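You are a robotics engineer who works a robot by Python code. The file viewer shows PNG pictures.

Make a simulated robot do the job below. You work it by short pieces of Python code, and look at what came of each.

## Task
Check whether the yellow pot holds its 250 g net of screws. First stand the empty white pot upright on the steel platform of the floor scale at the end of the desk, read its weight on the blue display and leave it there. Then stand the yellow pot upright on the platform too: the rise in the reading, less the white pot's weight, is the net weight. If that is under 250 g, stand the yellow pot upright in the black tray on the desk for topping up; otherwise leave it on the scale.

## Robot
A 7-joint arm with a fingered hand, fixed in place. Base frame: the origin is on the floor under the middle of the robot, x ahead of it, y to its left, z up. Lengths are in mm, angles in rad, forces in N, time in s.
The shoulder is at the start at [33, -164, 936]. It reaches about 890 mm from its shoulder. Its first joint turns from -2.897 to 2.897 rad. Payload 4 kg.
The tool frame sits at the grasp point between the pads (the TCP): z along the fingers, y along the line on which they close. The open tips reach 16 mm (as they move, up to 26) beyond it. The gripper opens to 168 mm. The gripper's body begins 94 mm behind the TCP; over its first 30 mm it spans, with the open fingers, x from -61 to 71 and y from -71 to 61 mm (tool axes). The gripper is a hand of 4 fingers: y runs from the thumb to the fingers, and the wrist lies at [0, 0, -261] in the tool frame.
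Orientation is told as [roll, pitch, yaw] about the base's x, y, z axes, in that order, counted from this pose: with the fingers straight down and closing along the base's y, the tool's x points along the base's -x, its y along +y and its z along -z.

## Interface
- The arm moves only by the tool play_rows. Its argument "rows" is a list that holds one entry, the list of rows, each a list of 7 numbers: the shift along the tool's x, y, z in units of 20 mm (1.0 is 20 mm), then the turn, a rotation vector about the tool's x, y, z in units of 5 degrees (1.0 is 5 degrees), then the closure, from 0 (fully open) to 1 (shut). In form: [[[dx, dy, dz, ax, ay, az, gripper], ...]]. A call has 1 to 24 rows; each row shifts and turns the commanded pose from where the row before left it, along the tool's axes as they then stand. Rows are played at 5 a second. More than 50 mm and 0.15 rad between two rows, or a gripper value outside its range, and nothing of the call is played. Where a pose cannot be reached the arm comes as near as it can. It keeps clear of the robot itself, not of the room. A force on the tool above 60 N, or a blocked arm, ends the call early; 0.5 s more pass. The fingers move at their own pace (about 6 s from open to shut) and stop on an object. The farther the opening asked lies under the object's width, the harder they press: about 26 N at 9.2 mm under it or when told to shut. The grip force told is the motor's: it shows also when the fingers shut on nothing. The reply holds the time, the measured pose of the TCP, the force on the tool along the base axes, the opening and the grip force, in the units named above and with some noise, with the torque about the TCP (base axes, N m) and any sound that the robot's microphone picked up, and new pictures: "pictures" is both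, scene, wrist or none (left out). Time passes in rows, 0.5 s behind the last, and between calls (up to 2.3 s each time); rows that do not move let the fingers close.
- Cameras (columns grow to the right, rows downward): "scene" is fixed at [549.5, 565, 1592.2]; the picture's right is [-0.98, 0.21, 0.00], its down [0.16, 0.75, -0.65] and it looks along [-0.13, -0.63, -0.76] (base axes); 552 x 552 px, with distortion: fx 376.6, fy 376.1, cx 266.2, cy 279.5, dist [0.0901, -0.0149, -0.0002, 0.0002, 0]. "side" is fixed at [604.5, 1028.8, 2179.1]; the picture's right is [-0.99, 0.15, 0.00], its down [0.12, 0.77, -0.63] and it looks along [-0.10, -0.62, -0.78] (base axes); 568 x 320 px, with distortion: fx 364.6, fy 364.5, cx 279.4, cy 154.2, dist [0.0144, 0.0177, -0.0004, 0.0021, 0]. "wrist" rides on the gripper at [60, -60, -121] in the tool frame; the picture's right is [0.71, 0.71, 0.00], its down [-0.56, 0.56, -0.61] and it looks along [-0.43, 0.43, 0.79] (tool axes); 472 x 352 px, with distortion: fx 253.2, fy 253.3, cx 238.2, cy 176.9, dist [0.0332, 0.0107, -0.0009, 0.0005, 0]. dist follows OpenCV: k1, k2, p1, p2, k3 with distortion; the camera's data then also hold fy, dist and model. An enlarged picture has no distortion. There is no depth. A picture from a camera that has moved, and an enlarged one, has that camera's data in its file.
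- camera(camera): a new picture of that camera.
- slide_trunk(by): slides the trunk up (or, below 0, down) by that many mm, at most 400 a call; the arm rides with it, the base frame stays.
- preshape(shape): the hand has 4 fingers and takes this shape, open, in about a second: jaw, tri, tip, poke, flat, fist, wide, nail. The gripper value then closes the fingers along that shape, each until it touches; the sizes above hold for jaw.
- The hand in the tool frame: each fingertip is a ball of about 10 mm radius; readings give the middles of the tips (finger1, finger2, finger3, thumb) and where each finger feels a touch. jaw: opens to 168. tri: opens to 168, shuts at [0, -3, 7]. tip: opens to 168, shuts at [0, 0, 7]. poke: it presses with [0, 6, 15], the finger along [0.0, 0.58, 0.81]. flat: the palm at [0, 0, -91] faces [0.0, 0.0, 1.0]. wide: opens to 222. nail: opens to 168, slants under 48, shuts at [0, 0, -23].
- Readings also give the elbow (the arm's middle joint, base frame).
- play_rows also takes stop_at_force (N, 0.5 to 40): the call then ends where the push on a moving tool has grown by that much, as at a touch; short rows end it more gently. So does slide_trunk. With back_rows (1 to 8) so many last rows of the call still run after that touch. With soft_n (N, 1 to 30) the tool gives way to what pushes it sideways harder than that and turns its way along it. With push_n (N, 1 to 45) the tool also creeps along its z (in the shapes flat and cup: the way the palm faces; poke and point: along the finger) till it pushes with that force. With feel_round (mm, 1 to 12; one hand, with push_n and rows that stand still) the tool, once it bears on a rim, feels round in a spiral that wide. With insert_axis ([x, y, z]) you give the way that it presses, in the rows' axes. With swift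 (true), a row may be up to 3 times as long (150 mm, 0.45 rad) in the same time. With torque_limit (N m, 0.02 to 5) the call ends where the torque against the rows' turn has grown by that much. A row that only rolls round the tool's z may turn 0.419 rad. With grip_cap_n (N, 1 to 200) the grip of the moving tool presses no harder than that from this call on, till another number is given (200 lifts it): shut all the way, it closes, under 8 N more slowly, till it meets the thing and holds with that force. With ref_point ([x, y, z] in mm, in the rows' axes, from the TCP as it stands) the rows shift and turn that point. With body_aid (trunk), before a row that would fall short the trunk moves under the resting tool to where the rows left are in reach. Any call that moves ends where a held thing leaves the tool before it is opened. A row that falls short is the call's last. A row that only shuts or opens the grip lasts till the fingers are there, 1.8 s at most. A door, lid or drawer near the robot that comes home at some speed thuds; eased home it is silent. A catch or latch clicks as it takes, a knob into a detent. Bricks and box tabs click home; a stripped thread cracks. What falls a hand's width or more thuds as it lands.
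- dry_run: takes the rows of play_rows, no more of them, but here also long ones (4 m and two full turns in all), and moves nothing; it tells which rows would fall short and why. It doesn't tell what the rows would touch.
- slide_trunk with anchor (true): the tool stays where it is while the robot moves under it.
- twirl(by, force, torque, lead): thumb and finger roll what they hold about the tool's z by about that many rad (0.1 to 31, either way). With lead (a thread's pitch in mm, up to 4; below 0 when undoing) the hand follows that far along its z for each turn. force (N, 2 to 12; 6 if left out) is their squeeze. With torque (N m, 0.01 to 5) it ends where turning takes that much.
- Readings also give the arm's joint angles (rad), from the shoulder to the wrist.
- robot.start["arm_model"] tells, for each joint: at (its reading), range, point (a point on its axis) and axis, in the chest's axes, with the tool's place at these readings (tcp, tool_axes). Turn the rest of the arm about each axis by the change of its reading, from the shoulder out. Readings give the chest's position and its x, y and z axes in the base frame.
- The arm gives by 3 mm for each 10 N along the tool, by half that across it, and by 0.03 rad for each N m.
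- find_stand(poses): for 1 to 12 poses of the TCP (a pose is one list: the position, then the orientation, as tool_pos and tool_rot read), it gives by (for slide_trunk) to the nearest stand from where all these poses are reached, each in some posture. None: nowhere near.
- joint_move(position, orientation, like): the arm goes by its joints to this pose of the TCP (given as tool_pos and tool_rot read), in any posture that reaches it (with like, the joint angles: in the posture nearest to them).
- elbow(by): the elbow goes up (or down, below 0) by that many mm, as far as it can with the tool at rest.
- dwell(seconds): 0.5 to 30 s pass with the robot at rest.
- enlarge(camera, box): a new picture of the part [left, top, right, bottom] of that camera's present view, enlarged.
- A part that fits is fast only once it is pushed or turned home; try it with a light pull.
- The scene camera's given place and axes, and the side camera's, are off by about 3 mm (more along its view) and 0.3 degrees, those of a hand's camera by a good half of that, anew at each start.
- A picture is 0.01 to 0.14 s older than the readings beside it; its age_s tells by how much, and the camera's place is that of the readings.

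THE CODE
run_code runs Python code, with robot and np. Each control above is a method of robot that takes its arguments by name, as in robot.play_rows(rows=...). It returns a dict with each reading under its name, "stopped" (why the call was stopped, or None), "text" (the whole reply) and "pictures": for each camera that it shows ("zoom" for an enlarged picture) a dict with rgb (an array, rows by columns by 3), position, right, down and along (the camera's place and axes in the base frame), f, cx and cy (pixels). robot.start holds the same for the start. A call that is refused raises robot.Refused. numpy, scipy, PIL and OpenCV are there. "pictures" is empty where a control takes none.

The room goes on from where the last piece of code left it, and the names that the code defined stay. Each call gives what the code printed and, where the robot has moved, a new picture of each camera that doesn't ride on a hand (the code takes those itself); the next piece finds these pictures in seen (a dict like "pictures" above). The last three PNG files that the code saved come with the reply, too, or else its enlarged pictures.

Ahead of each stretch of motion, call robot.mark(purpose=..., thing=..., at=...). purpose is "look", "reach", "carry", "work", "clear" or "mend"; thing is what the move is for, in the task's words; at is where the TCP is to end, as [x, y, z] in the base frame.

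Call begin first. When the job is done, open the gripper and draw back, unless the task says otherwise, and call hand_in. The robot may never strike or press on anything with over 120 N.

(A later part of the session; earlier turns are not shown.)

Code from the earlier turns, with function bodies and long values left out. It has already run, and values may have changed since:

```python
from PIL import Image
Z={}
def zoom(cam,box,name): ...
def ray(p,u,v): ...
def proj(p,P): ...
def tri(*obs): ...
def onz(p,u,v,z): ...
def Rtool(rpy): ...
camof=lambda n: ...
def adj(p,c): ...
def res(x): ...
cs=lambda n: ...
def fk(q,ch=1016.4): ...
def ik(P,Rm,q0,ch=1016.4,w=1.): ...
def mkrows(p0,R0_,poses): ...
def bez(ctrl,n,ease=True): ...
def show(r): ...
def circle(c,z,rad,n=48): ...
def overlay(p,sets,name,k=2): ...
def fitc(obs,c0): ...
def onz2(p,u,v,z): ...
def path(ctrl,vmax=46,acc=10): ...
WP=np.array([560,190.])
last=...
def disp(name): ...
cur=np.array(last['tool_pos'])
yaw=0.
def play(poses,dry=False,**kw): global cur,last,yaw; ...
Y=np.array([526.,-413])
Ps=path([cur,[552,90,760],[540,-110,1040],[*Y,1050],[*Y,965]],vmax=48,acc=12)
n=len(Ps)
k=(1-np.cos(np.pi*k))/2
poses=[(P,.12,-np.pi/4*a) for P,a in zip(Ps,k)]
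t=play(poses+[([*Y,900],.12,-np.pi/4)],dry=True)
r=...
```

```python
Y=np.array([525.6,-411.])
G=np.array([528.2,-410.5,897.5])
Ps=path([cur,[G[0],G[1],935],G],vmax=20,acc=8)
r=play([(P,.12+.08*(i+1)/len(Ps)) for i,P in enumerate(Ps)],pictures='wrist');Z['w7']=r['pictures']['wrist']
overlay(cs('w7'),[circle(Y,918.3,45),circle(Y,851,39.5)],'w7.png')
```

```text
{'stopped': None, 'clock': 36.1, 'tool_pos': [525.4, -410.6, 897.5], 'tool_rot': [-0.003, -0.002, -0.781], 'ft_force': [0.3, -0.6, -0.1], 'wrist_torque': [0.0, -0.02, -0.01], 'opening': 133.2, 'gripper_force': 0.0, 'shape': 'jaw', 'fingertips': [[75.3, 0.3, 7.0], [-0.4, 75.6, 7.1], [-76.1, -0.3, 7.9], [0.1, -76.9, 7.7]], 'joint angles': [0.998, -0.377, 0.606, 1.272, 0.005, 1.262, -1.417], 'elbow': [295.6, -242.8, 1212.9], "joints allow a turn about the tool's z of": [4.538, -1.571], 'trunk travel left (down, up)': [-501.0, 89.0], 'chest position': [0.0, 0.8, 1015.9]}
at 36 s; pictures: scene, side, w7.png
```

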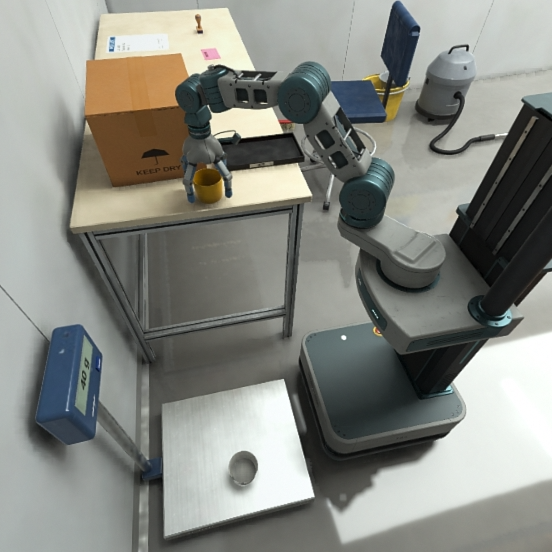

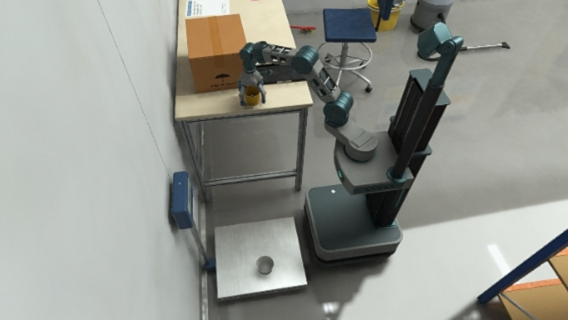

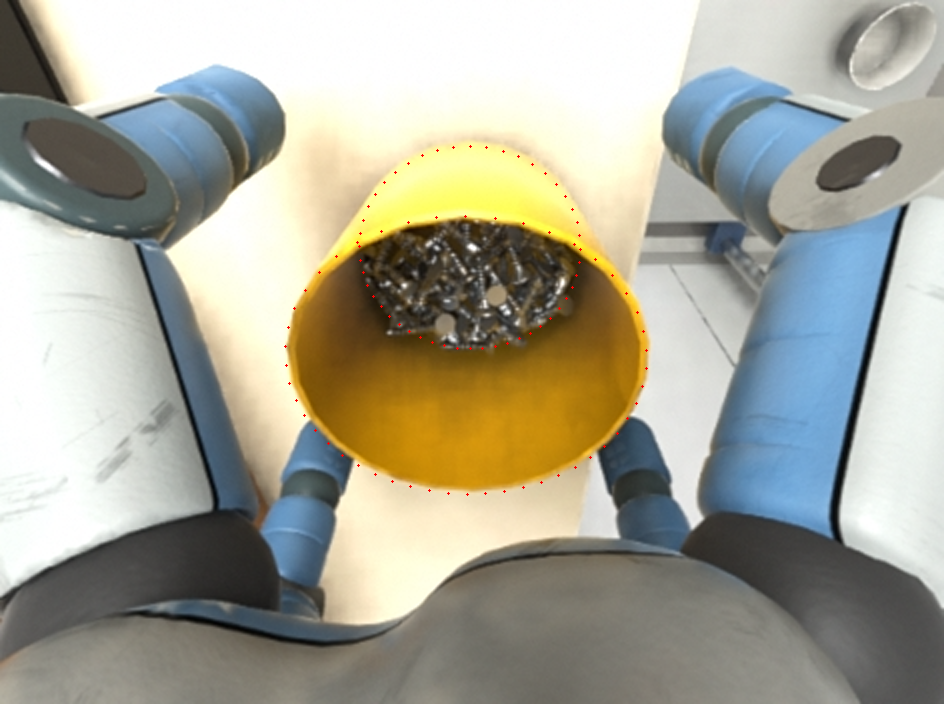

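```python
r=play([(G,1.),(G,1.)],grip_cap_n=18,pictures='wrist');Z['w8']=r['pictures']['wrist']
overlay(cs('w8'),[circle(Y,918.3,45),circle(Y,851,39.5)],'w8.png')
YP=np.array([562,15.])
Ps=path([cur,cur+[0,0,110],[535,-270,1010],[*YP,900],[*YP,570]],vmax=44,acc=9)
print(len(Ps));print(Ps)
print(play([(P,1.) for P in Ps]+[([*YP,520],1.)],dry=True))
```

```text
{'stopped': None, 'clock': 38.8, 'tool_pos': [525.3, -410.8, 897.4], 'tool_rot': [-0.003, -0.002, -0.781], 'ft_force': [-0.6, 0.3, -0.6], 'mean force': [-0.13, -0.07, 0.04], 'wrist_torque': [0.02, -0.06, 0.02], 'opening': 79.4, 'gripper_force': 18.3, 'shape': 'jaw', 'fingertips': [[47.7, -0.4, 7.0], [-0.2, 49.0, 5.8], [-49.0, 0.4, 6.5], [-0.1, -48.7, 6.6]], 'touch': [[42.2, 0.8, 6.2], [1.4, 42.9, 6.1], [-43.1, -0.8, 5.8], [0.0, -42.4, 5.1]], 'joint angles': [0.998, -0.377, 0.606, 1.274, 0.005, 1.26, -1.417], 'elbow': [295.6, -242.8, 1212.9], "joints allow a turn about the tool's z of": [4.538, -1.571], 'trunk travel left (down, up)': [-501.0, 89.0], 'chest position': [0.0, 0.7, 1015.9]}
20
[[ 528.22 -410.13  906.48]
 [ 528.4  -406.72  924.09]
 [ 529.17 -393.32  947.21]
 [ 531.11 -362.85  965.43]
 [ 534.12 -319.51  970.43]
 [ 537.32 -276.18  964.35]
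 [ 540.56 -234.4   951.24]
 [ 543.74 -194.66  932.85]
 [ 546.82 -157.27  910.  ]
 [ 549.74 -122.61  883.19]
 [ 552.46  -91.08  852.74]
 [ 554.91  -63.1   818.99]
 [ 557.05  -39.08  782.28]
 [ 558.83  -19.35  743.09]
 [ 560.22   -4.12  701.92]
 [ 561.21    6.57  659.33]
 [ 561.72   12.03  623.81]
 [ 561.93   14.27  596.95]
 [ 561.99   14.92  578.99]
 [ 562.     15.    570.  ]]
every row is in reach
fingertips at the last pose, as now bent (base frame): [[527.0, 50.0, 514.0], [596.0, 51.0, 515.0], [596.0, -19.0, 515.0], [527.0, -18.0, 515.0]]
at 39 s; pictures: scene, side, w8.png
```

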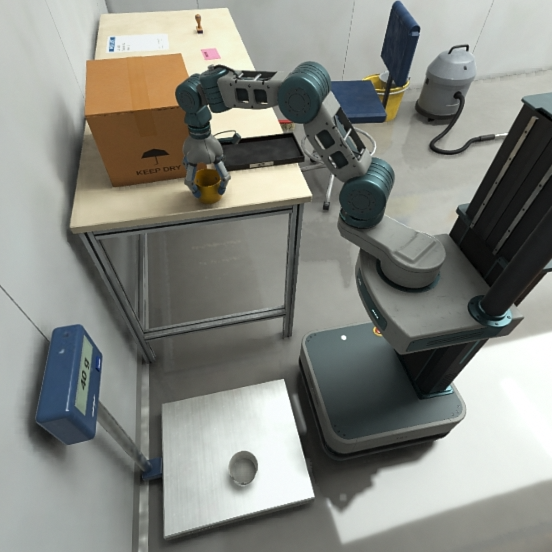

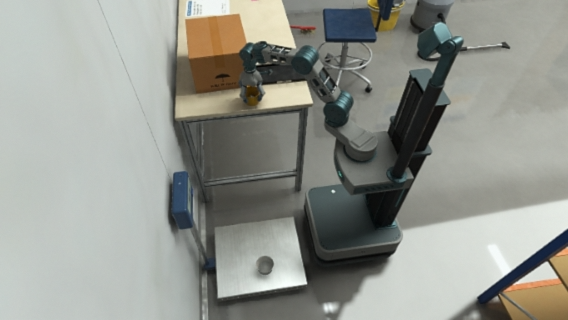

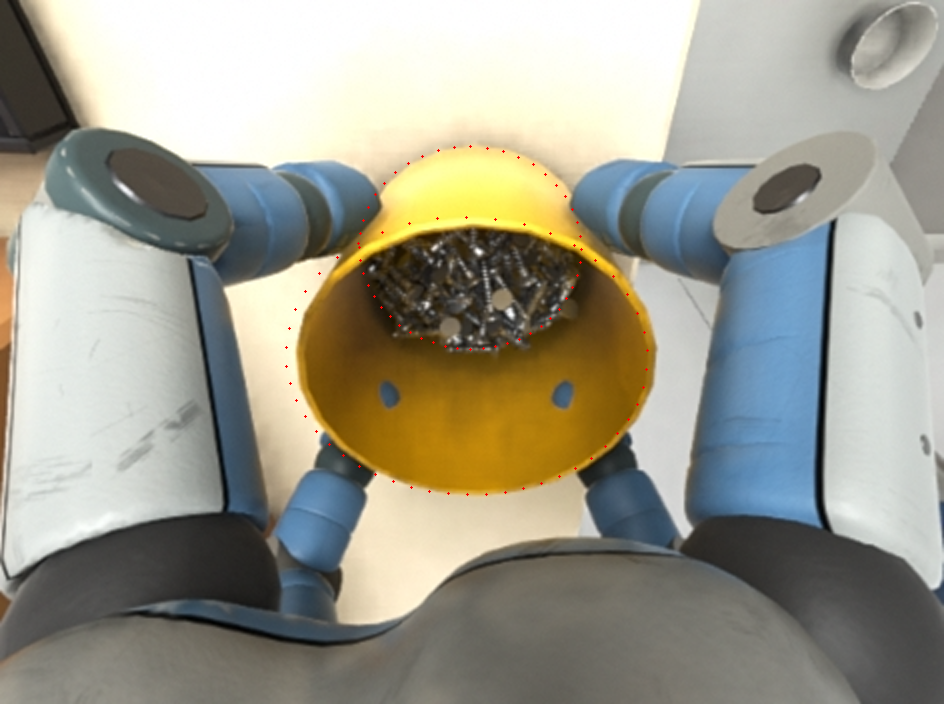

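```python
def held(r): return not r['stopped'] and sum(t is not None for t in r.get('touch',[None]))>=3
def trunk(by):
    global cur,last
    z0=last['chest position'][2]
    r=robot.slide_trunk(by=by);show(r);last=r
    cur=np.array(r['tool_pos']);return r
robot.mark(purpose='carry',thing='yellow pot',at=[560,15,127])
r=play([(P,1.) for P in Ps])
if held(r) and r['elbow'][1]>-200: r=trunk(-400)
if held(r) and cur[2]<200:
    xy=cur[:2].copy()
    r=play([([*xy,z],1.) for z in (160,147,139)])
    if held(r): r=play([([*xy,z],1.) for z in np.arange(136.5,115,-2.5)],stop_at_force=4)
Z['w9']=robot.camera(camera='wrist')['pictures']['wrist'];overlay(cs('w9'),[],'w9.png')
disp('disp2')
```

```text
{'stopped': None, 'clock': 43.3, 'tool_pos': [560.5, 15.2, 571.1], 'tool_rot': [0.002, 0.0, -0.784], 'ft_force': [0.1, -0.4, -1.0], 'wrist_torque': [-0.02, 0.03, -0.04], 'opening': 79.5, 'gripper_force': 17.7, 'shape': 'jaw', 'fingertips': [[47.7, -0.4, 7.0], [-0.2, 49.0, 5.8], [-49.0, 0.4, 6.5], [-0.1, -48.7, 6.6]], 'touch': [[41.6, 1.7, 5.8], [1.5, 43.0, 6.0], [-43.1, -0.1, 7.0], [-0.8, -42.2, 4.6]], 'joint angles': [0.497, -0.756, 1.133, 1.73, 0.0, 0.279, -0.529], 'elbow': [451.5, -15.2, 1097.2], "joints allow a turn about the tool's z of": [3.84, -2.443], 'trunk travel left (down, up)': [-501.0, 89.0], 'chest position': [-0.5, 0.3, 1016.8]}
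{'stopped': None, 'clock': 48.9, 'tool_pos': [560.9, 14.3, 170.7], 'tool_rot': [0.002, 0.0, -0.784], 'ft_force': [0.8, -1.1, -1.1], 'wrist_torque': [0.0, 0.01, 0.01], 'opening': 79.5, 'gripper_force': 18.2, 'shape': 'jaw', 'fingertips': [[48.2, -0.9, 6.2], [-0.2, 49.0, 5.8], [-49.0, 0.4, 6.5], [-0.1, -48.7, 6.6]], 'touch': [[42.3, 1.5, 6.7], [0.5, 41.8, 6.4], [-43.1, -1.6, 5.6], [-0.9, -42.1, 5.1]], 'joint angles': [0.494, -0.752, 1.129, 1.735, 0.0, 0.276, -0.529], 'elbow': [449.3, -14.7, 696.9], 'trunk travel left (down, up)': [-101.0, 489.0], 'chest position': [-0.2, -0.0, 617.1]}
{'stopped': None, 'clock': 50.0, 'tool_pos': [562.1, 14.9, 137.4], 'tool_rot': [0.002, 0.0, -0.784], 'ft_force': [-0.5, -0.8, -1.8], 'wrist_torque': [0.01, 0.01, -0.02], 'opening': 79.5, 'gripper_force': 18.6, 'shape': 'jaw', 'fingertips': [[48.2, -0.9, 6.2], [-0.2, 49.0, 5.8], [-49.0, 0.4, 6.5], [-0.1, -48.7, 6.6]], 'touch': [[42.2, 1.8, 6.4], [2.0, 41.9, 5.7], [-42.1, -1.3, 6.1], [-1.6, -42.3, 5.0]], 'joint angles': [0.473, -0.723, 1.241, 1.653, 0.0, 0.246, -0.538], 'elbow': [458.7, -11.6, 668.4], "joints allow a turn about the tool's z of": [3.84, -2.443], 'trunk travel left (down, up)': [-101.0, 489.0], 'chest position': [-0.2, -0.0, 617.1]}
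{'stopped': "stopped in row 6: the force on the tool changed by as much as was asked; the commanded pose now lies on the row's line, as far along as the tool got", 'clock': 51.8, 'tool_pos': [559.1, 15.4, 127.1], 'tool_rot': [0.0, -0.001, -0.784], 'ft_force': [-0.9, -0.7, 1.2], 'wrist_torque': [-0.01, 0.02, 0.02], 'opening': 79.5, 'gripper_force': 18.2, 'shape': 'jaw', 'fingertips': [[48.2, -0.9, 6.2], [-0.2, 49.0, 5.8], [-49.0, 0.4, 6.5], [-0.1, -48.7, 6.6]], 'touch': [[42.4, 2.0, 5.9], [0.6, 41.5, 5.7], [-42.6, -1.7, 5.7], [-0.8, -41.8, 5.1]], 'joint angles': [0.466, -0.716, 1.278, 1.63, 0.002, 0.232, -0.538], 'elbow': [458.9, -9.1, 658.5], "joints allow a turn about the tool's z of": [3.84, -2.443], 'trunk travel left (down, up)': [-101.0, 489.0], 'chest position': [-0.3, -0.0, 617.1], 'stopped in row 6': "the force on the tool changed by as much as was asked; the commanded pose now lies on the row's line, as far along as the tool got"}
at 52 s; pictures: scene, side, w9.png, disp2.png
```

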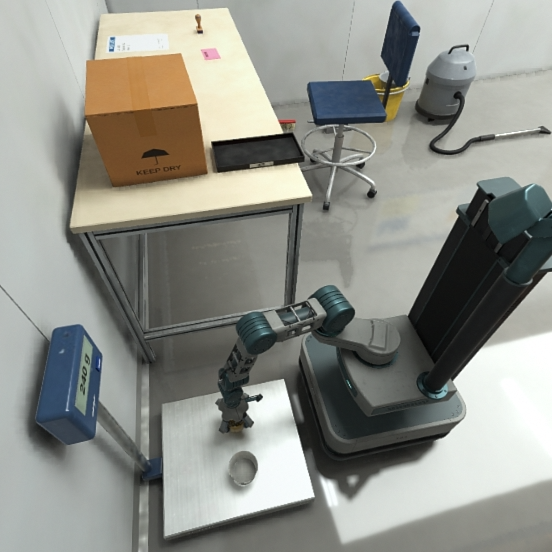

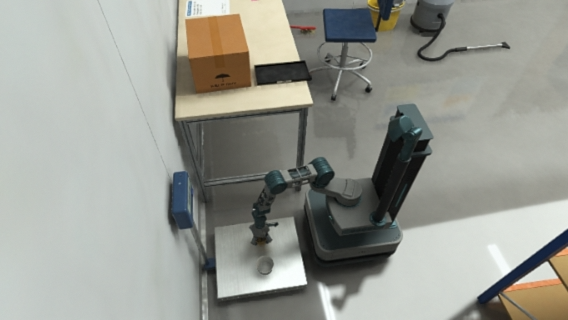

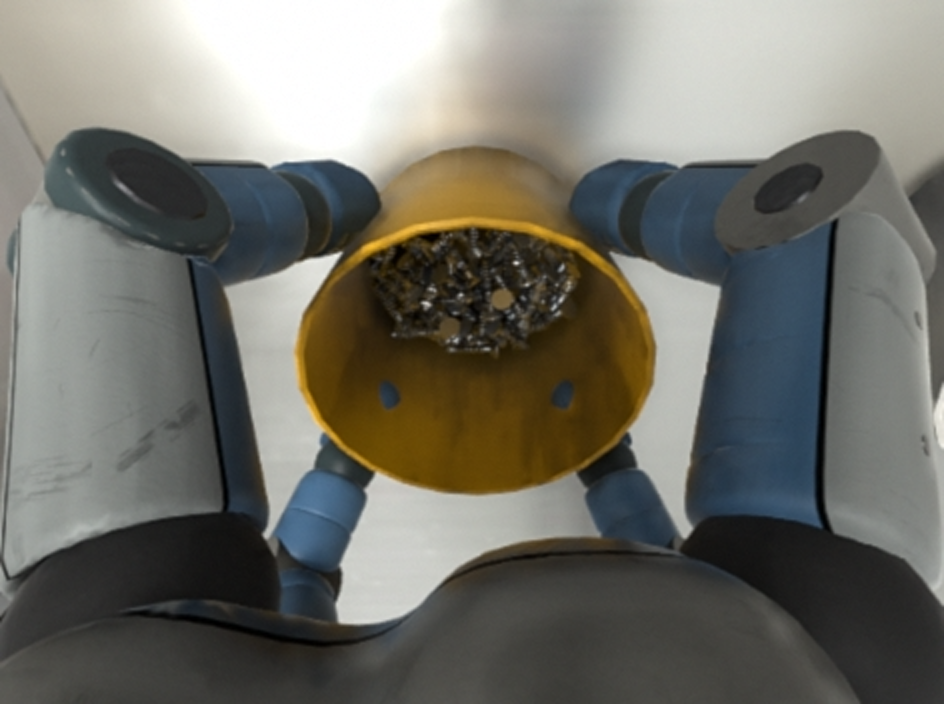

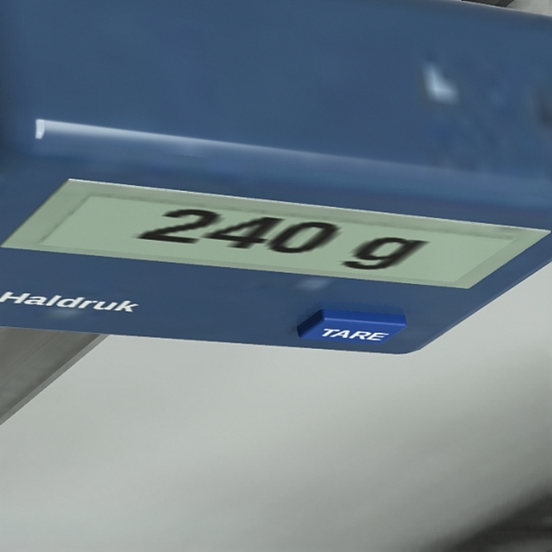

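```python
robot.mark(purpose='clear',thing='yellow pot',at=cur.tolist())
r=play([(cur,.18)])
r=robot.dwell(seconds=1.5);disp('disp3')
r=robot.dwell(seconds=1.0);show(r);last=r;disp('disp4')
Z['w10']=robot.camera(camera='wrist')['pictures']['wrist'];overlay(cs('w10'),[circle(cur,148,45),circle(cur,80.7,39.5)],'w10.png')
```

```text
{'stopped': None, 'clock': 52.9, 'tool_pos': [559.1, 15.4, 126.9], 'tool_rot': [0.002, 0.0, -0.784], 'ft_force': [-0.1, 0.2, 0.1], 'mean force': [-0.17, 0.09, 0.49], 'wrist_torque': [0.0, 0.0, 0.01], 'opening': 137.1, 'gripper_force': 0.0, 'shape': 'jaw', 'fingertips': [[78.0, 0.0, 6.8], [-0.1, 77.8, 7.7], [-78.1, 0.1, 7.2], [0.1, -78.0, 5.4]], 'joint angles': [0.466, -0.716, 1.279, 1.63, 0.0, 0.23, -0.538], 'elbow': [460.9, -10.0, 658.1], "joints allow a turn about the tool's z of": [3.84, -2.443], 'trunk travel left (down, up)': [-101.0, 489.0], 'chest position': [-0.3, -0.0, 617.1]}
{'stopped': None, 'clock': 55.4, 'tool_pos': [559.1, 15.4, 126.9], 'tool_rot': [0.002, 0.0, -0.784], 'ft_force': [-0.6, -0.7, 0.8], 'mean force': [-0.15, -0.32, -0.09], 'wrist_torque': [0.01, -0.06, -0.01], 'opening': 137.3, 'gripper_force': 0.1, 'shape': 'jaw', 'fingertips': [[78.5, 0.1, 6.2], [-0.1, 77.8, 7.7], [-78.1, 0.1, 7.2], [-0.2, -78.4, 6.3]], 'joint angles': [0.466, -0.716, 1.279, 1.63, 0.0, 0.23, -0.538], 'elbow': [460.9, -10.0, 658.1], 'trunk travel left (down, up)': [-101.0, 489.0], 'chest position': [-0.3, -0.0, 617.1]}
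at 55 s; pictures: scene, side, disp3.png, disp4.png, w10.png
```

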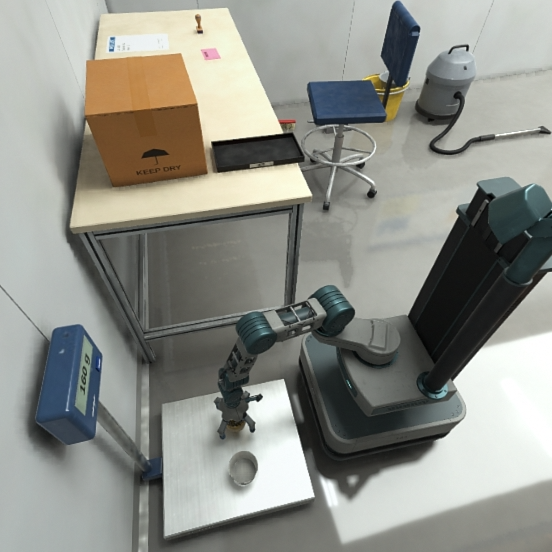

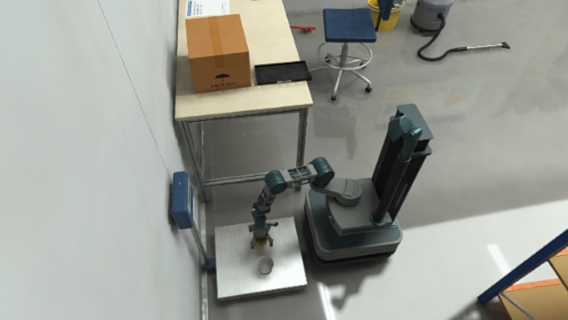

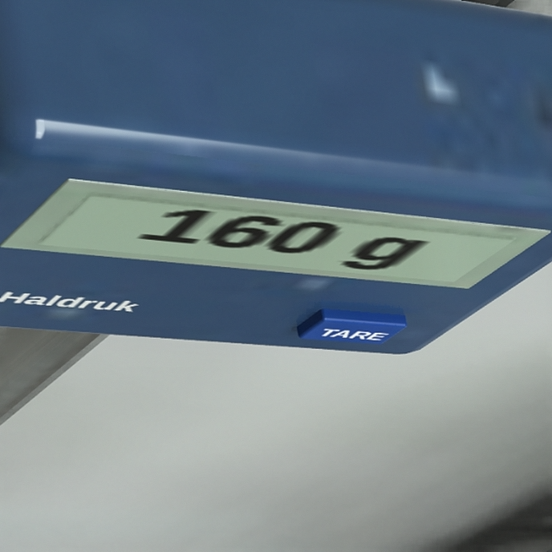

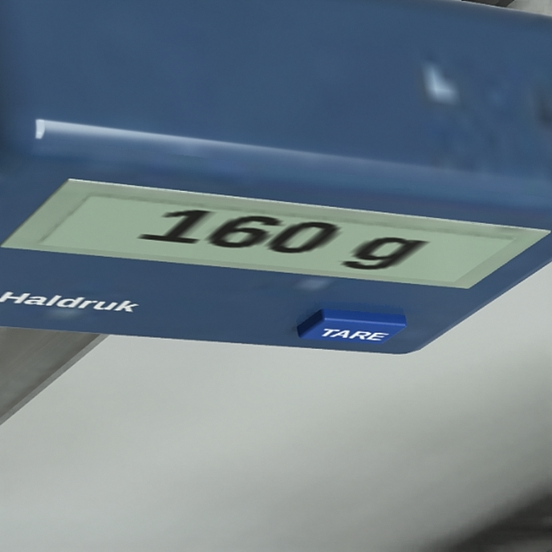

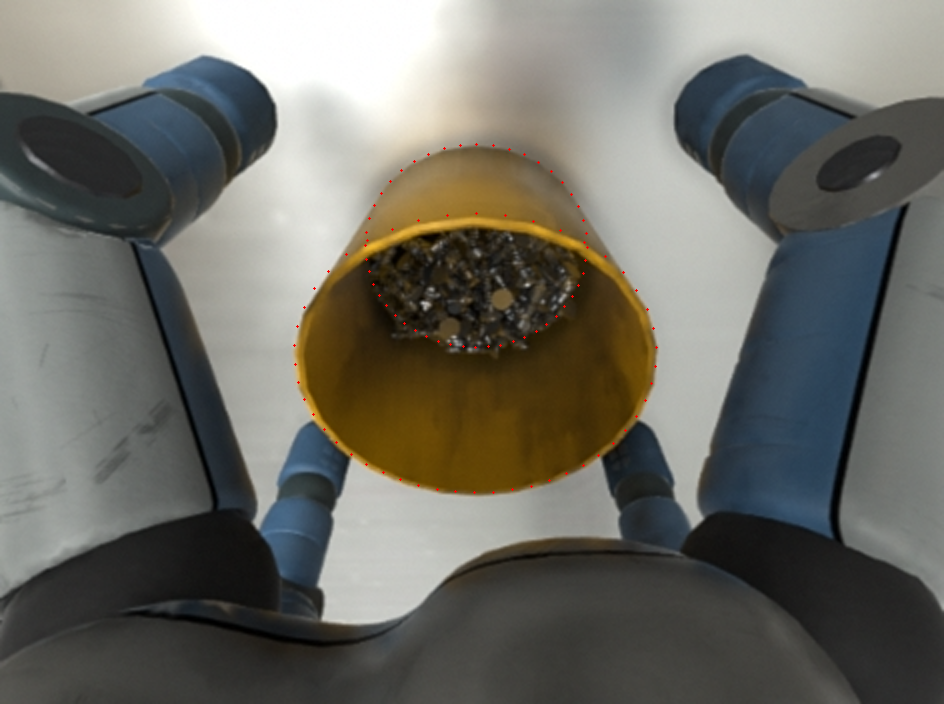

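```python
robot.mark(purpose='reach',thing='yellow pot',at=cur.tolist())
r=play([(cur,1.),(cur,1.)],grip_cap_n=18)
TP=np.array([340,-614.])
if held(r):
    robot.mark(purpose='carry',thing='yellow pot',at=[340,-614,900])
    r=trunk(400)
Ps=path([cur,[552,-15,800],[400,-120,1060],[*TP,1060],[*TP,925]],vmax=48,acc=10)
print(len(Ps));print(Ps)
print(play([(P,1.) for P in Ps]+[([*TP,895],1.)],dry=True) if len(Ps)<24 else 'long')
zoom('scene',[195,110,315,200],'s_t')
TR=np.array([[186.8,-534.8,867],[186,-692,867],[485.6,-693.8,867],[483.9,-537.1,867]])
tedge=np.vstack([np.linspace(TR[i],TR[(i+1)%4],25) for i in range(4)])
overlay(cs('s_t'),[tedge,circle(TP,854,39.5)],'s_t.png',k=1)
Z['w11']=robot.camera(camera='wrist')['pictures']['wrist'];overlay(cs('w11'),[],'w11.png',k=1)
```

```text
{'stopped': None, 'clock': 58.8, 'tool_pos': [560.5, 15.0, 127.1], 'tool_rot': [0.002, 0.0, -0.784], 'ft_force': [0.2, 0.6, 0.1], 'mean force': [-0.07, 0.0, 0.03], 'wrist_torque': [-0.02, 0.0, -0.04], 'opening': 78.5, 'gripper_force': 18.6, 'shape': 'jaw', 'fingertips': [[47.4, -0.7, 6.6], [-0.1, 48.9, 6.0], [-49.4, 0.2, 6.5], [0.1, -47.4, 5.9]], 'touch': [[41.4, 1.0, 5.9], [0.6, 43.4, 4.8], [-43.5, -1.4, 5.9], [-1.2, -40.9, 5.8]], 'joint angles': [0.466, -0.716, 1.281, 1.628, 0.0, 0.23, -0.538], 'elbow': [460.9, -10.0, 658.1], "joints allow a turn about the tool's z of": [3.84, -2.443], 'trunk travel left (down, up)': [-101.0, 489.0], 'chest position': [-0.2, -0.0, 617.1]}
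{'stopped': None, 'clock': 64.2, 'tool_pos': [560.9, 15.5, 525.8], 'tool_rot': [0.002, 0.0, -0.784], 'ft_force': [0.6, 0.3, -1.7], 'wrist_torque': [0.03, 0.0, 0.02], 'opening': 78.6, 'gripper_force': 18.0, 'shape': 'jaw', 'fingertips': [[47.4, -0.7, 6.6], [-0.1, 48.9, 6.0], [-49.1, -0.2, 5.6], [0.1, -47.4, 5.9]], 'touch': [[41.5, 0.7, 6.4], [1.2, 42.6, 6.4], [-42.8, -0.6, 5.6], [-1.3, -40.2, 5.7]], 'joint angles': [0.471, -0.721, 1.283, 1.625, 0.0, 0.232, -0.536], 'elbow': [461.5, -10.3, 1058.5], 'trunk travel left (down, up)': [-501.0, 89.0], 'chest position': [0.1, 1.8, 1017.7]}
24
[[ 560.51   14.36  535.72]
 [ 559.32   11.83  555.5 ]
 [ 556.58    7.36  585.01]
 [ 551.29   -0.11  623.91]
 [ 542.75  -11.7   669.64]
 [ 532.18  -26.58  713.97]
 [ 519.94  -45.07  756.47]
 [ 506.39  -67.38  796.68]
 [ 491.92  -93.55  834.14]
 [ 476.9  -123.46  868.46]
 [ 461.68 -156.87  899.28]
 [ 446.56 -193.41  926.37]
 [ 431.79 -232.67  949.59]
 [ 417.58 -274.21  968.82]
 [ 404.06 -317.62  984.03]
 [ 391.35 -362.5   995.11]
 [ 379.53 -408.46 1001.88]
 [ 368.66 -455.1  1003.98]
 [ 358.84 -501.89 1000.64]
 [ 350.26 -547.84  990.23]
 [ 344.36 -583.49  973.44]
 [ 341.19 -605.    953.07]
 [ 340.13 -612.96  934.92]
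 [ 340.   -614.    925.  ]]
long
s_t {'position': array([ 549.5,  565. , 1592.2]), 'right': array([-0.98,  0.21,  0.  ]), 'down': array([ 0.16,  0.75, -0.65]), 'along': array([-0.13, -0.63, -0.76]), 'f': 1743.5, 'cx': 327.2, 'cy': 845.0, 'age_s': 0.032, 'rgb': (552, 552, 3)}
at 64 s; pictures: scene, side, s_t.png, w11.png
```

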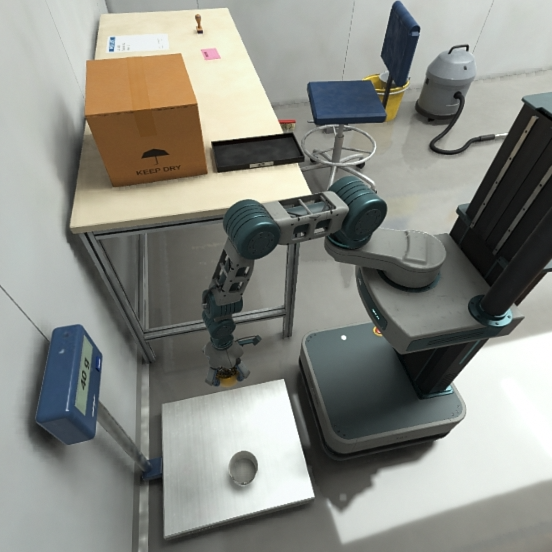

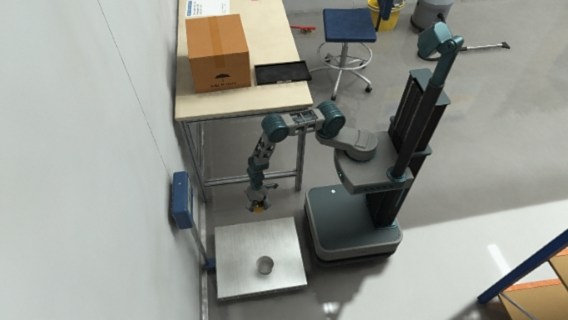

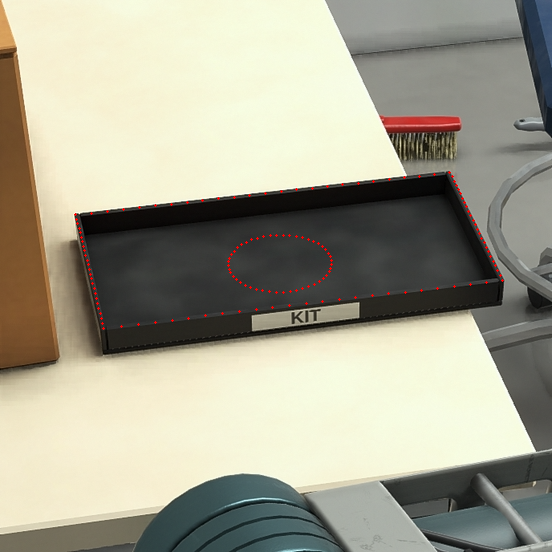

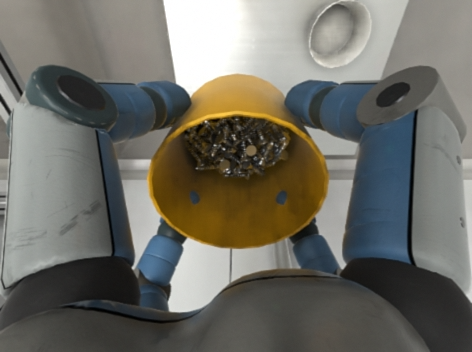

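```python
Ps=path([cur,[552,-15,800],[420,-120,1045],[*TP,1045],[*TP,918]],vmax=48,acc=10)
t=play([(P,1.) for P in Ps],dry=True);t2=play([(P,1.) for P in Ps[1:]]+[([*TP,892],1.)],dry=True);print(len(Ps),t,t2)
if t.startswith('every') and t2.startswith('every'):
    robot.mark(purpose='carry',thing='yellow pot',at=[340,-614,900])
    r=play([(P,1.) for P in Ps],pictures='wrist');Z['w12']=r['pictures']['wrist']
    overlay(cs('w12'),[tedge],'w12.png')
    zoom('scene',[195,100,315,190],'s_t2');overlay(cs('s_t2'),[tedge],'s_t2.png',k=1)
```

```text
24 every row is in reach
fingertips at the last pose, as now bent (base frame): [[305.0, -580.0, 912.0], [373.0, -579.0, 913.0], [373.0, -649.0, 913.0], [305.0, -648.0, 913.0]] every row is in reach
fingertips at the last pose, as now bent (base frame): [[305.0, -580.0, 886.0], [373.0, -579.0, 887.0], [373.0, -649.0, 887.0], [305.0, -648.0, 887.0]]
{'stopped': None, 'clock': 69.5, 'tool_pos': [338.8, -615.9, 919.1], 'tool_rot': [0.002, 0.0, -0.784], 'ft_force': [0.4, 0.7, -1.6], 'wrist_torque': [0.01, -0.02, -0.01], 'opening': 78.3, 'gripper_force': 18.3, 'shape': 'jaw', 'fingertips': [[47.4, -0.7, 6.6], [-0.1, 48.9, 6.0], [-49.1, -0.2, 5.6], [0.1, -47.4, 5.9]], 'touch': [[42.2, 0.7, 6.0], [1.2, 43.4, 6.1], [-44.0, -1.0, 6.0], [-0.8, -41.0, 6.0]], 'joint angles': [1.175, -0.03, 0.862, 0.764, -0.044, 1.517, -1.888], 'elbow': [216.5, -353.5, 1159.7], "joints allow a turn about the tool's z of": [5.411, -1.396], 'trunk travel left (down, up)': [-501.0, 89.0], 'chest position': [0.2, 1.7, 1017.3]}
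s_t2 {'position': array([ 549.5,  565. , 1592.2]), 'right': array([-0.98,  0.21,  0.  ]), 'down': array([ 0.16,  0.75, -0.65]), 'along': array([-0.13, -0.63, -0.76]), 'f': 1745.8, 'cx': 327.3, 'cy': 890.5, 'age_s': 0.04, 'rgb': (552, 552, 3)}
at 70 s; pictures: scene, side, w12.png, s_t2.png
```

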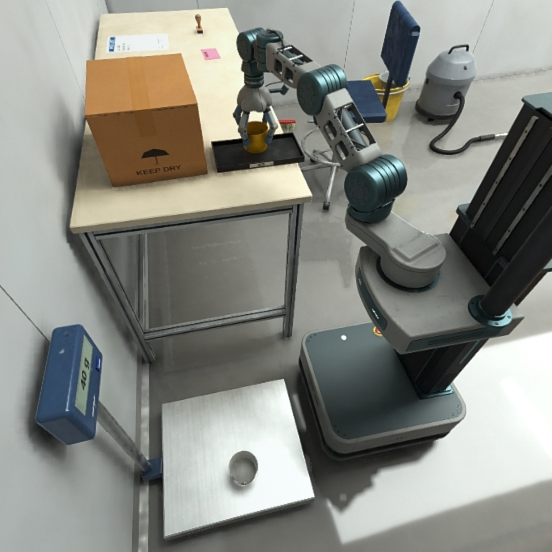

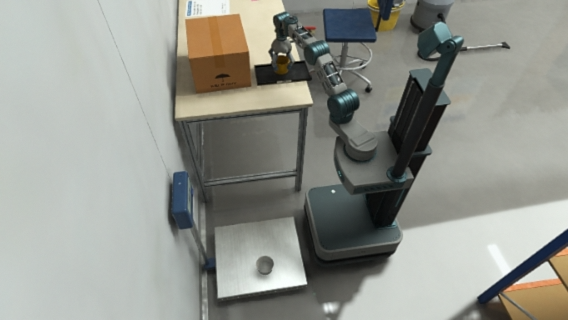

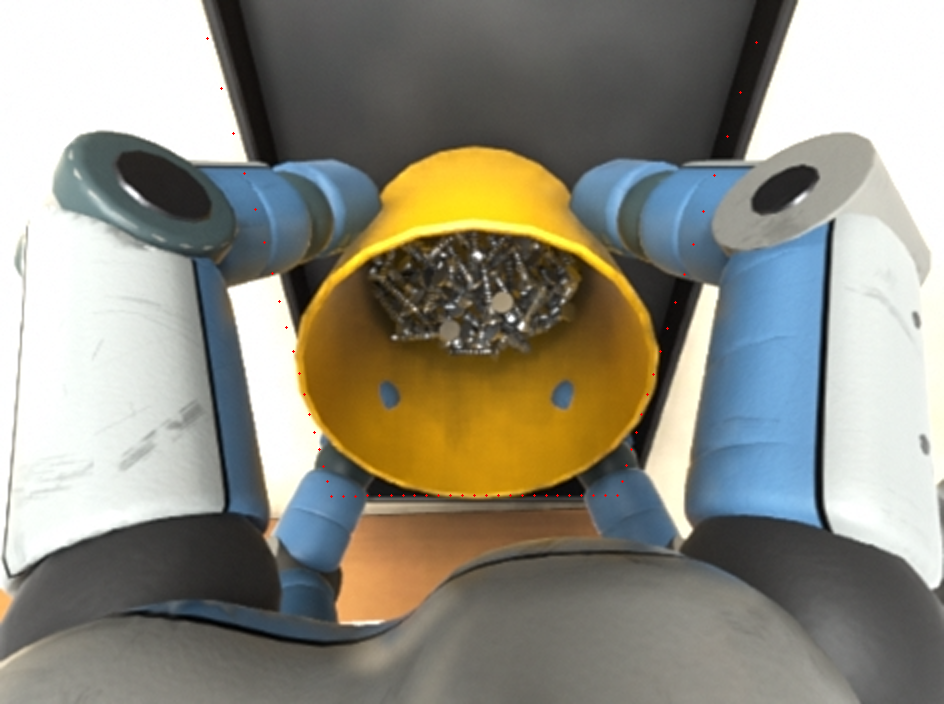

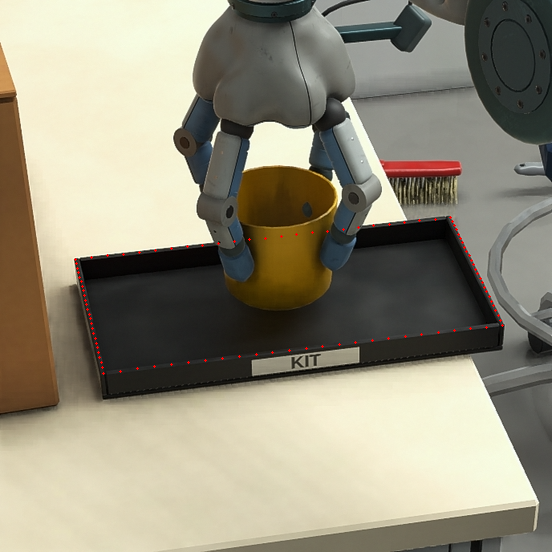

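```python
zs=np.arange(915,889,-2.5)
r=play([([340,-614+min(5,1.7*(i+1)),z],1.) for i,z in enumerate(zs)],stop_at_force=4)
zoom('scene',[215,100,295,180],'s_t3')
```

```text
{'stopped': "stopped in row 10: the force on the tool changed by as much as was asked; the commanded pose now lies on the row's line, as far along as the tool got", 'clock': 72.0, 'tool_pos': [339.3, -609.6, 900.3], 'tool_rot': [0.002, 0.0, -0.784], 'ft_force': [0.2, 0.2, -1.2], 'wrist_torque': [0.04, 0.04, 0.0], 'opening': 78.4, 'gripper_force': 17.8, 'shape': 'jaw', 'fingertips': [[47.4, -0.7, 6.6], [-0.1, 48.9, 6.0], [-49.1, -0.2, 5.6], [0.1, -47.4, 5.9]], 'touch': [[41.7, 0.9, 5.7], [0.7, 41.7, 5.8], [-43.0, -0.4, 6.3], [-1.1, -40.9, 5.7]], 'joint angles': [1.176, -0.044, 0.82, 0.906, -0.012, 1.415, -1.908], 'elbow': [215.6, -349.9, 1169.8], "joints allow a turn about the tool's z of": [5.585, -1.745], 'trunk travel left (down, up)': [-502.0, 88.0], 'chest position': [0.1, 1.5, 1017.2], 'stopped in row 10': "the force on the tool changed by as much as was asked; the commanded pose now lies on the row's line, as far along as the tool got"}
s_t3 {'position': array([ 549.5,  565. , 1592.2]), 'right': array([-0.98,  0.21,  0.  ]), 'down': array([ 0.16,  0.75, -0.65]), 'along': array([-0.13, -0.63, -0.76]), 'f': 2618.6, 'cx': 353.0, 'cy': 1232.4, 'age_s': 0.054, 'rgb': (552, 552, 3)}
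at 72 s; pictures: scene, side, s_t3.png
```

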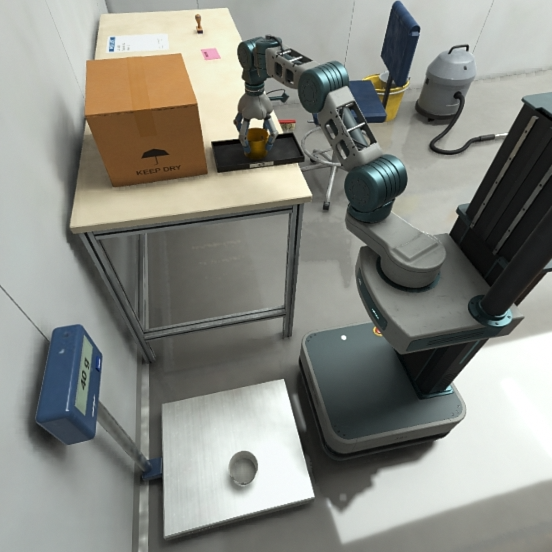

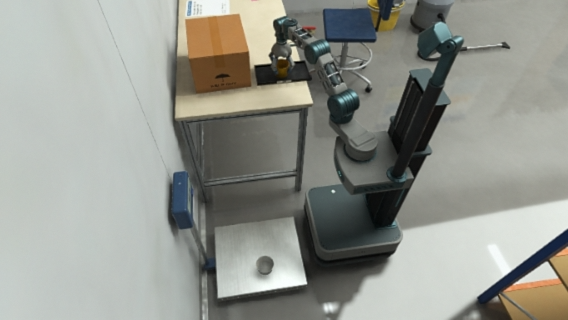

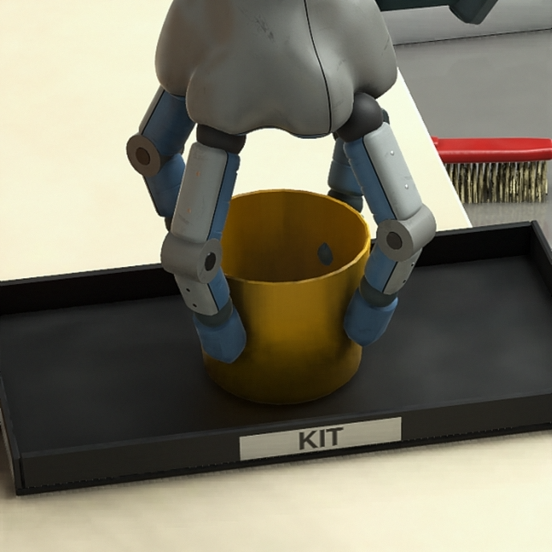

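```python
E=np.array([300,-545,1035.])
Ps=path([cur,cur+[0,0,80],cur+[0,0,115],E],vmax=32,acc=9)
t=play([(P,0.) for P in Ps],dry=True);print(Ps,t)
if t.startswith('every'):
    robot.mark(purpose='clear',thing='yellow pot',at=E.tolist())
    r=play([(cur,0.)])
    if r['opening']>140 and 'touch' not in r: r=play([(P,0.) for P in Ps])
zoom('scene',[195,100,315,190],'s_f');overlay(cs('s_f'),[tedge],'s_f.png',k=1)
zoom('scene',[30,320,320,550],'s_f2')
Z['w13']=robot.camera(camera='wrist')['pictures']['wrist'];overlay(cs('w13'),[circle((339.3,-609.6),921.3,45),circle((339.3,-609.6),854,39.5)],'w13.png')
```

```text
[[ 339.3  -609.6   907.97]
 [ 339.26 -609.53  923.32]
 [ 338.9  -608.94  946.32]
 [ 337.17 -606.1   973.37]
 [ 332.05 -597.68  998.65]
 [ 322.07 -581.27 1017.74]
 [ 311.4  -563.74 1028.05]
 [ 303.84 -551.32 1032.95]
 [ 300.   -545.   1035.  ]] every row is in reach
fingertips at the last pose, as now bent (base frame): [[266.0, -510.0, 1029.0], [334.0, -510.0, 1030.0], [334.0, -579.0, 1030.0], [266.0, -578.0, 1030.0]]
{'stopped': None, 'clock': 73.5, 'tool_pos': [339.6, -608.7, 899.3], 'tool_rot': [0.002, 0.0, -0.784], 'ft_force': [0.3, -0.3, 0.0], 'mean force': [0.0, -0.09, -0.2], 'wrist_torque': [0.04, 0.0, 0.01], 'opening': 167.6, 'gripper_force': 0.1, 'shape': 'jaw', 'fingertips': [[92.6, 0.1, 6.6], [-0.1, 92.8, 7.1], [-94.4, 0.1, 6.7], [0.0, -93.4, 7.2]], 'joint angles': [1.176, -0.044, 0.817, 0.913, -0.012, 1.412, -1.908], 'elbow': [216.9, -350.2, 1173.6], "joints allow a turn about the tool's z of": [5.585, -1.745], 'trunk travel left (down, up)': [-502.0, 88.0], 'chest position': [-0.0, 1.6, 1017.3]}
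{'stopped': None, 'clock': 75.7, 'tool_pos': [299.1, -544.2, 1036.0], 'tool_rot': [-0.001, -0.003, -0.784], 'ft_force': [-0.1, 0.7, 1.2], 'wrist_torque': [0.0, -0.04, 0.02], 'opening': 168.0, 'gripper_force': 0.0, 'shape': 'jaw', 'fingertips': [[94.4, -0.8, 5.2], [-0.1, 92.8, 7.1], [-94.4, 0.1, 6.7], [0.0, -93.4, 7.2]], 'joint angles': [1.176, -0.031, 0.447, 1.042, 0.024, 1.649, -1.957], 'elbow': [184.1, -287.6, 1239.4], "joints allow a turn about the tool's z of": [5.061, -1.222], 'trunk travel left (down, up)': [-502.0, 88.0], 'chest position': [-0.1, 2.0, 1017.2]}
s_f {'position': array([ 549.5,  565. , 1592.2]), 'right': array([-0.98,  0.21,  0.  ]), 'down': array([ 0.16,  0.75, -0.65]), 'along': array([-0.13, -0.63, -0.76]), 'f': 1745.8, 'cx': 327.3, 'cy': 890.5, 'age_s': 0.05, 'rgb': (552, 552, 3)}
s_f2 {'position': array([ 549.5,  565. , 1592.2]), 'right': array([-0.98,  0.21,  0.  ]), 'down': array([ 0.16,  0.75, -0.65]), 'along': array([-0.13, -0.63, -0.76]), 'f': 735.7, 'cx': 447.0, 'cy': 12.0, 'age_s': 0.05, 'rgb': (552, 552, 3)}
at 76 s; pictures: scene, side, s_f.png, s_f2.png, w13.png
```

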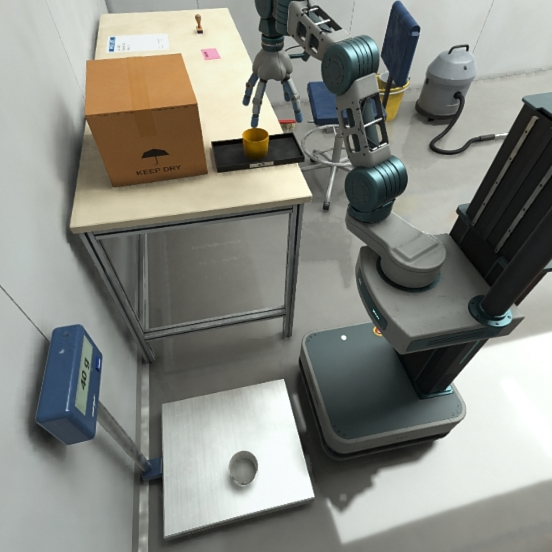

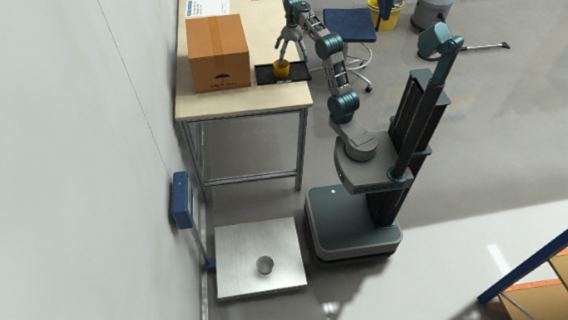

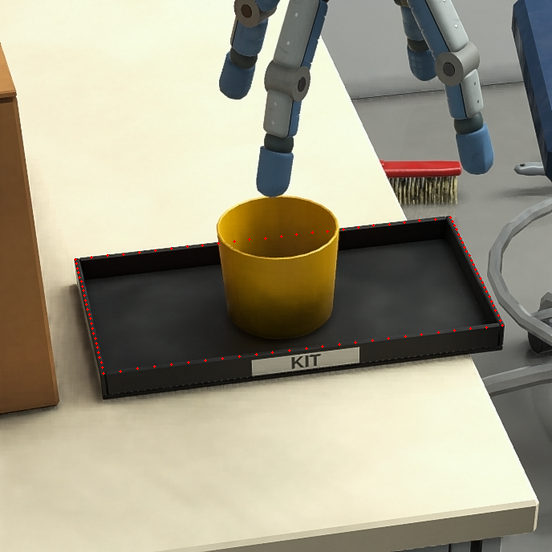

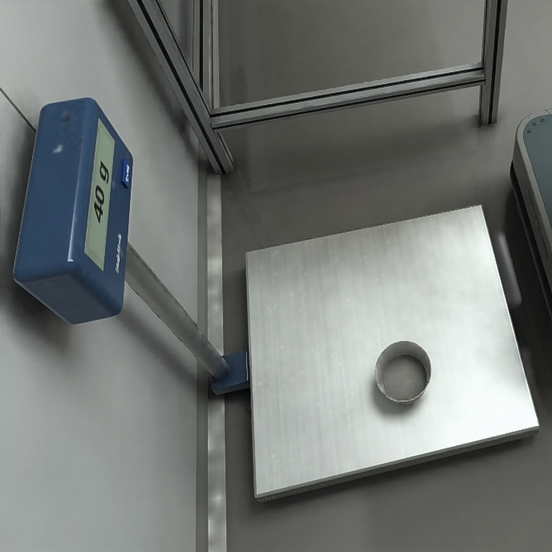

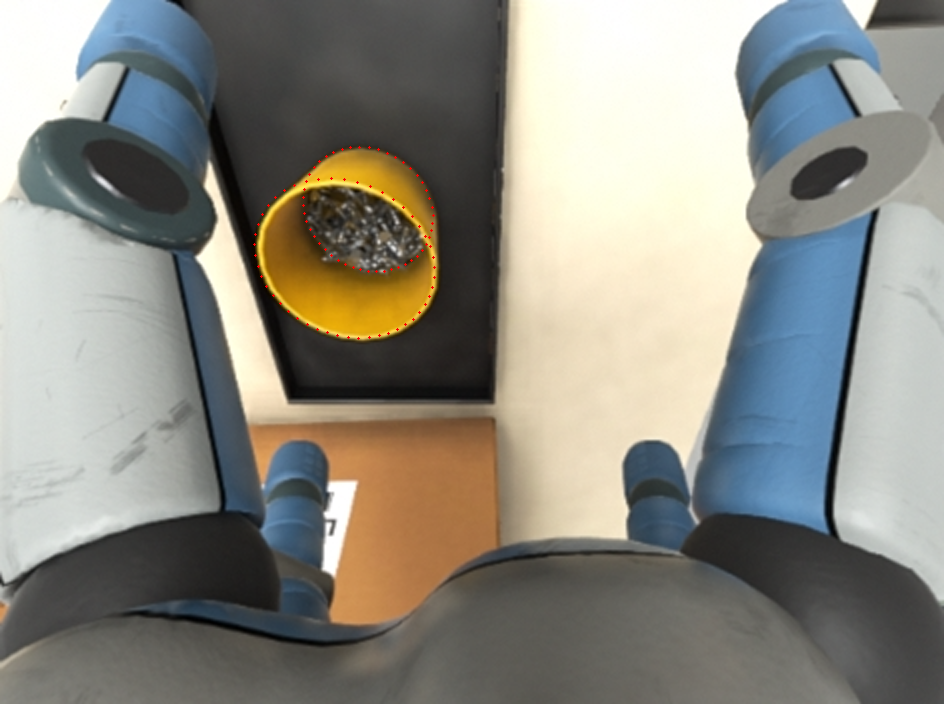

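Request:
hand_in()

```text
Handed in.
```

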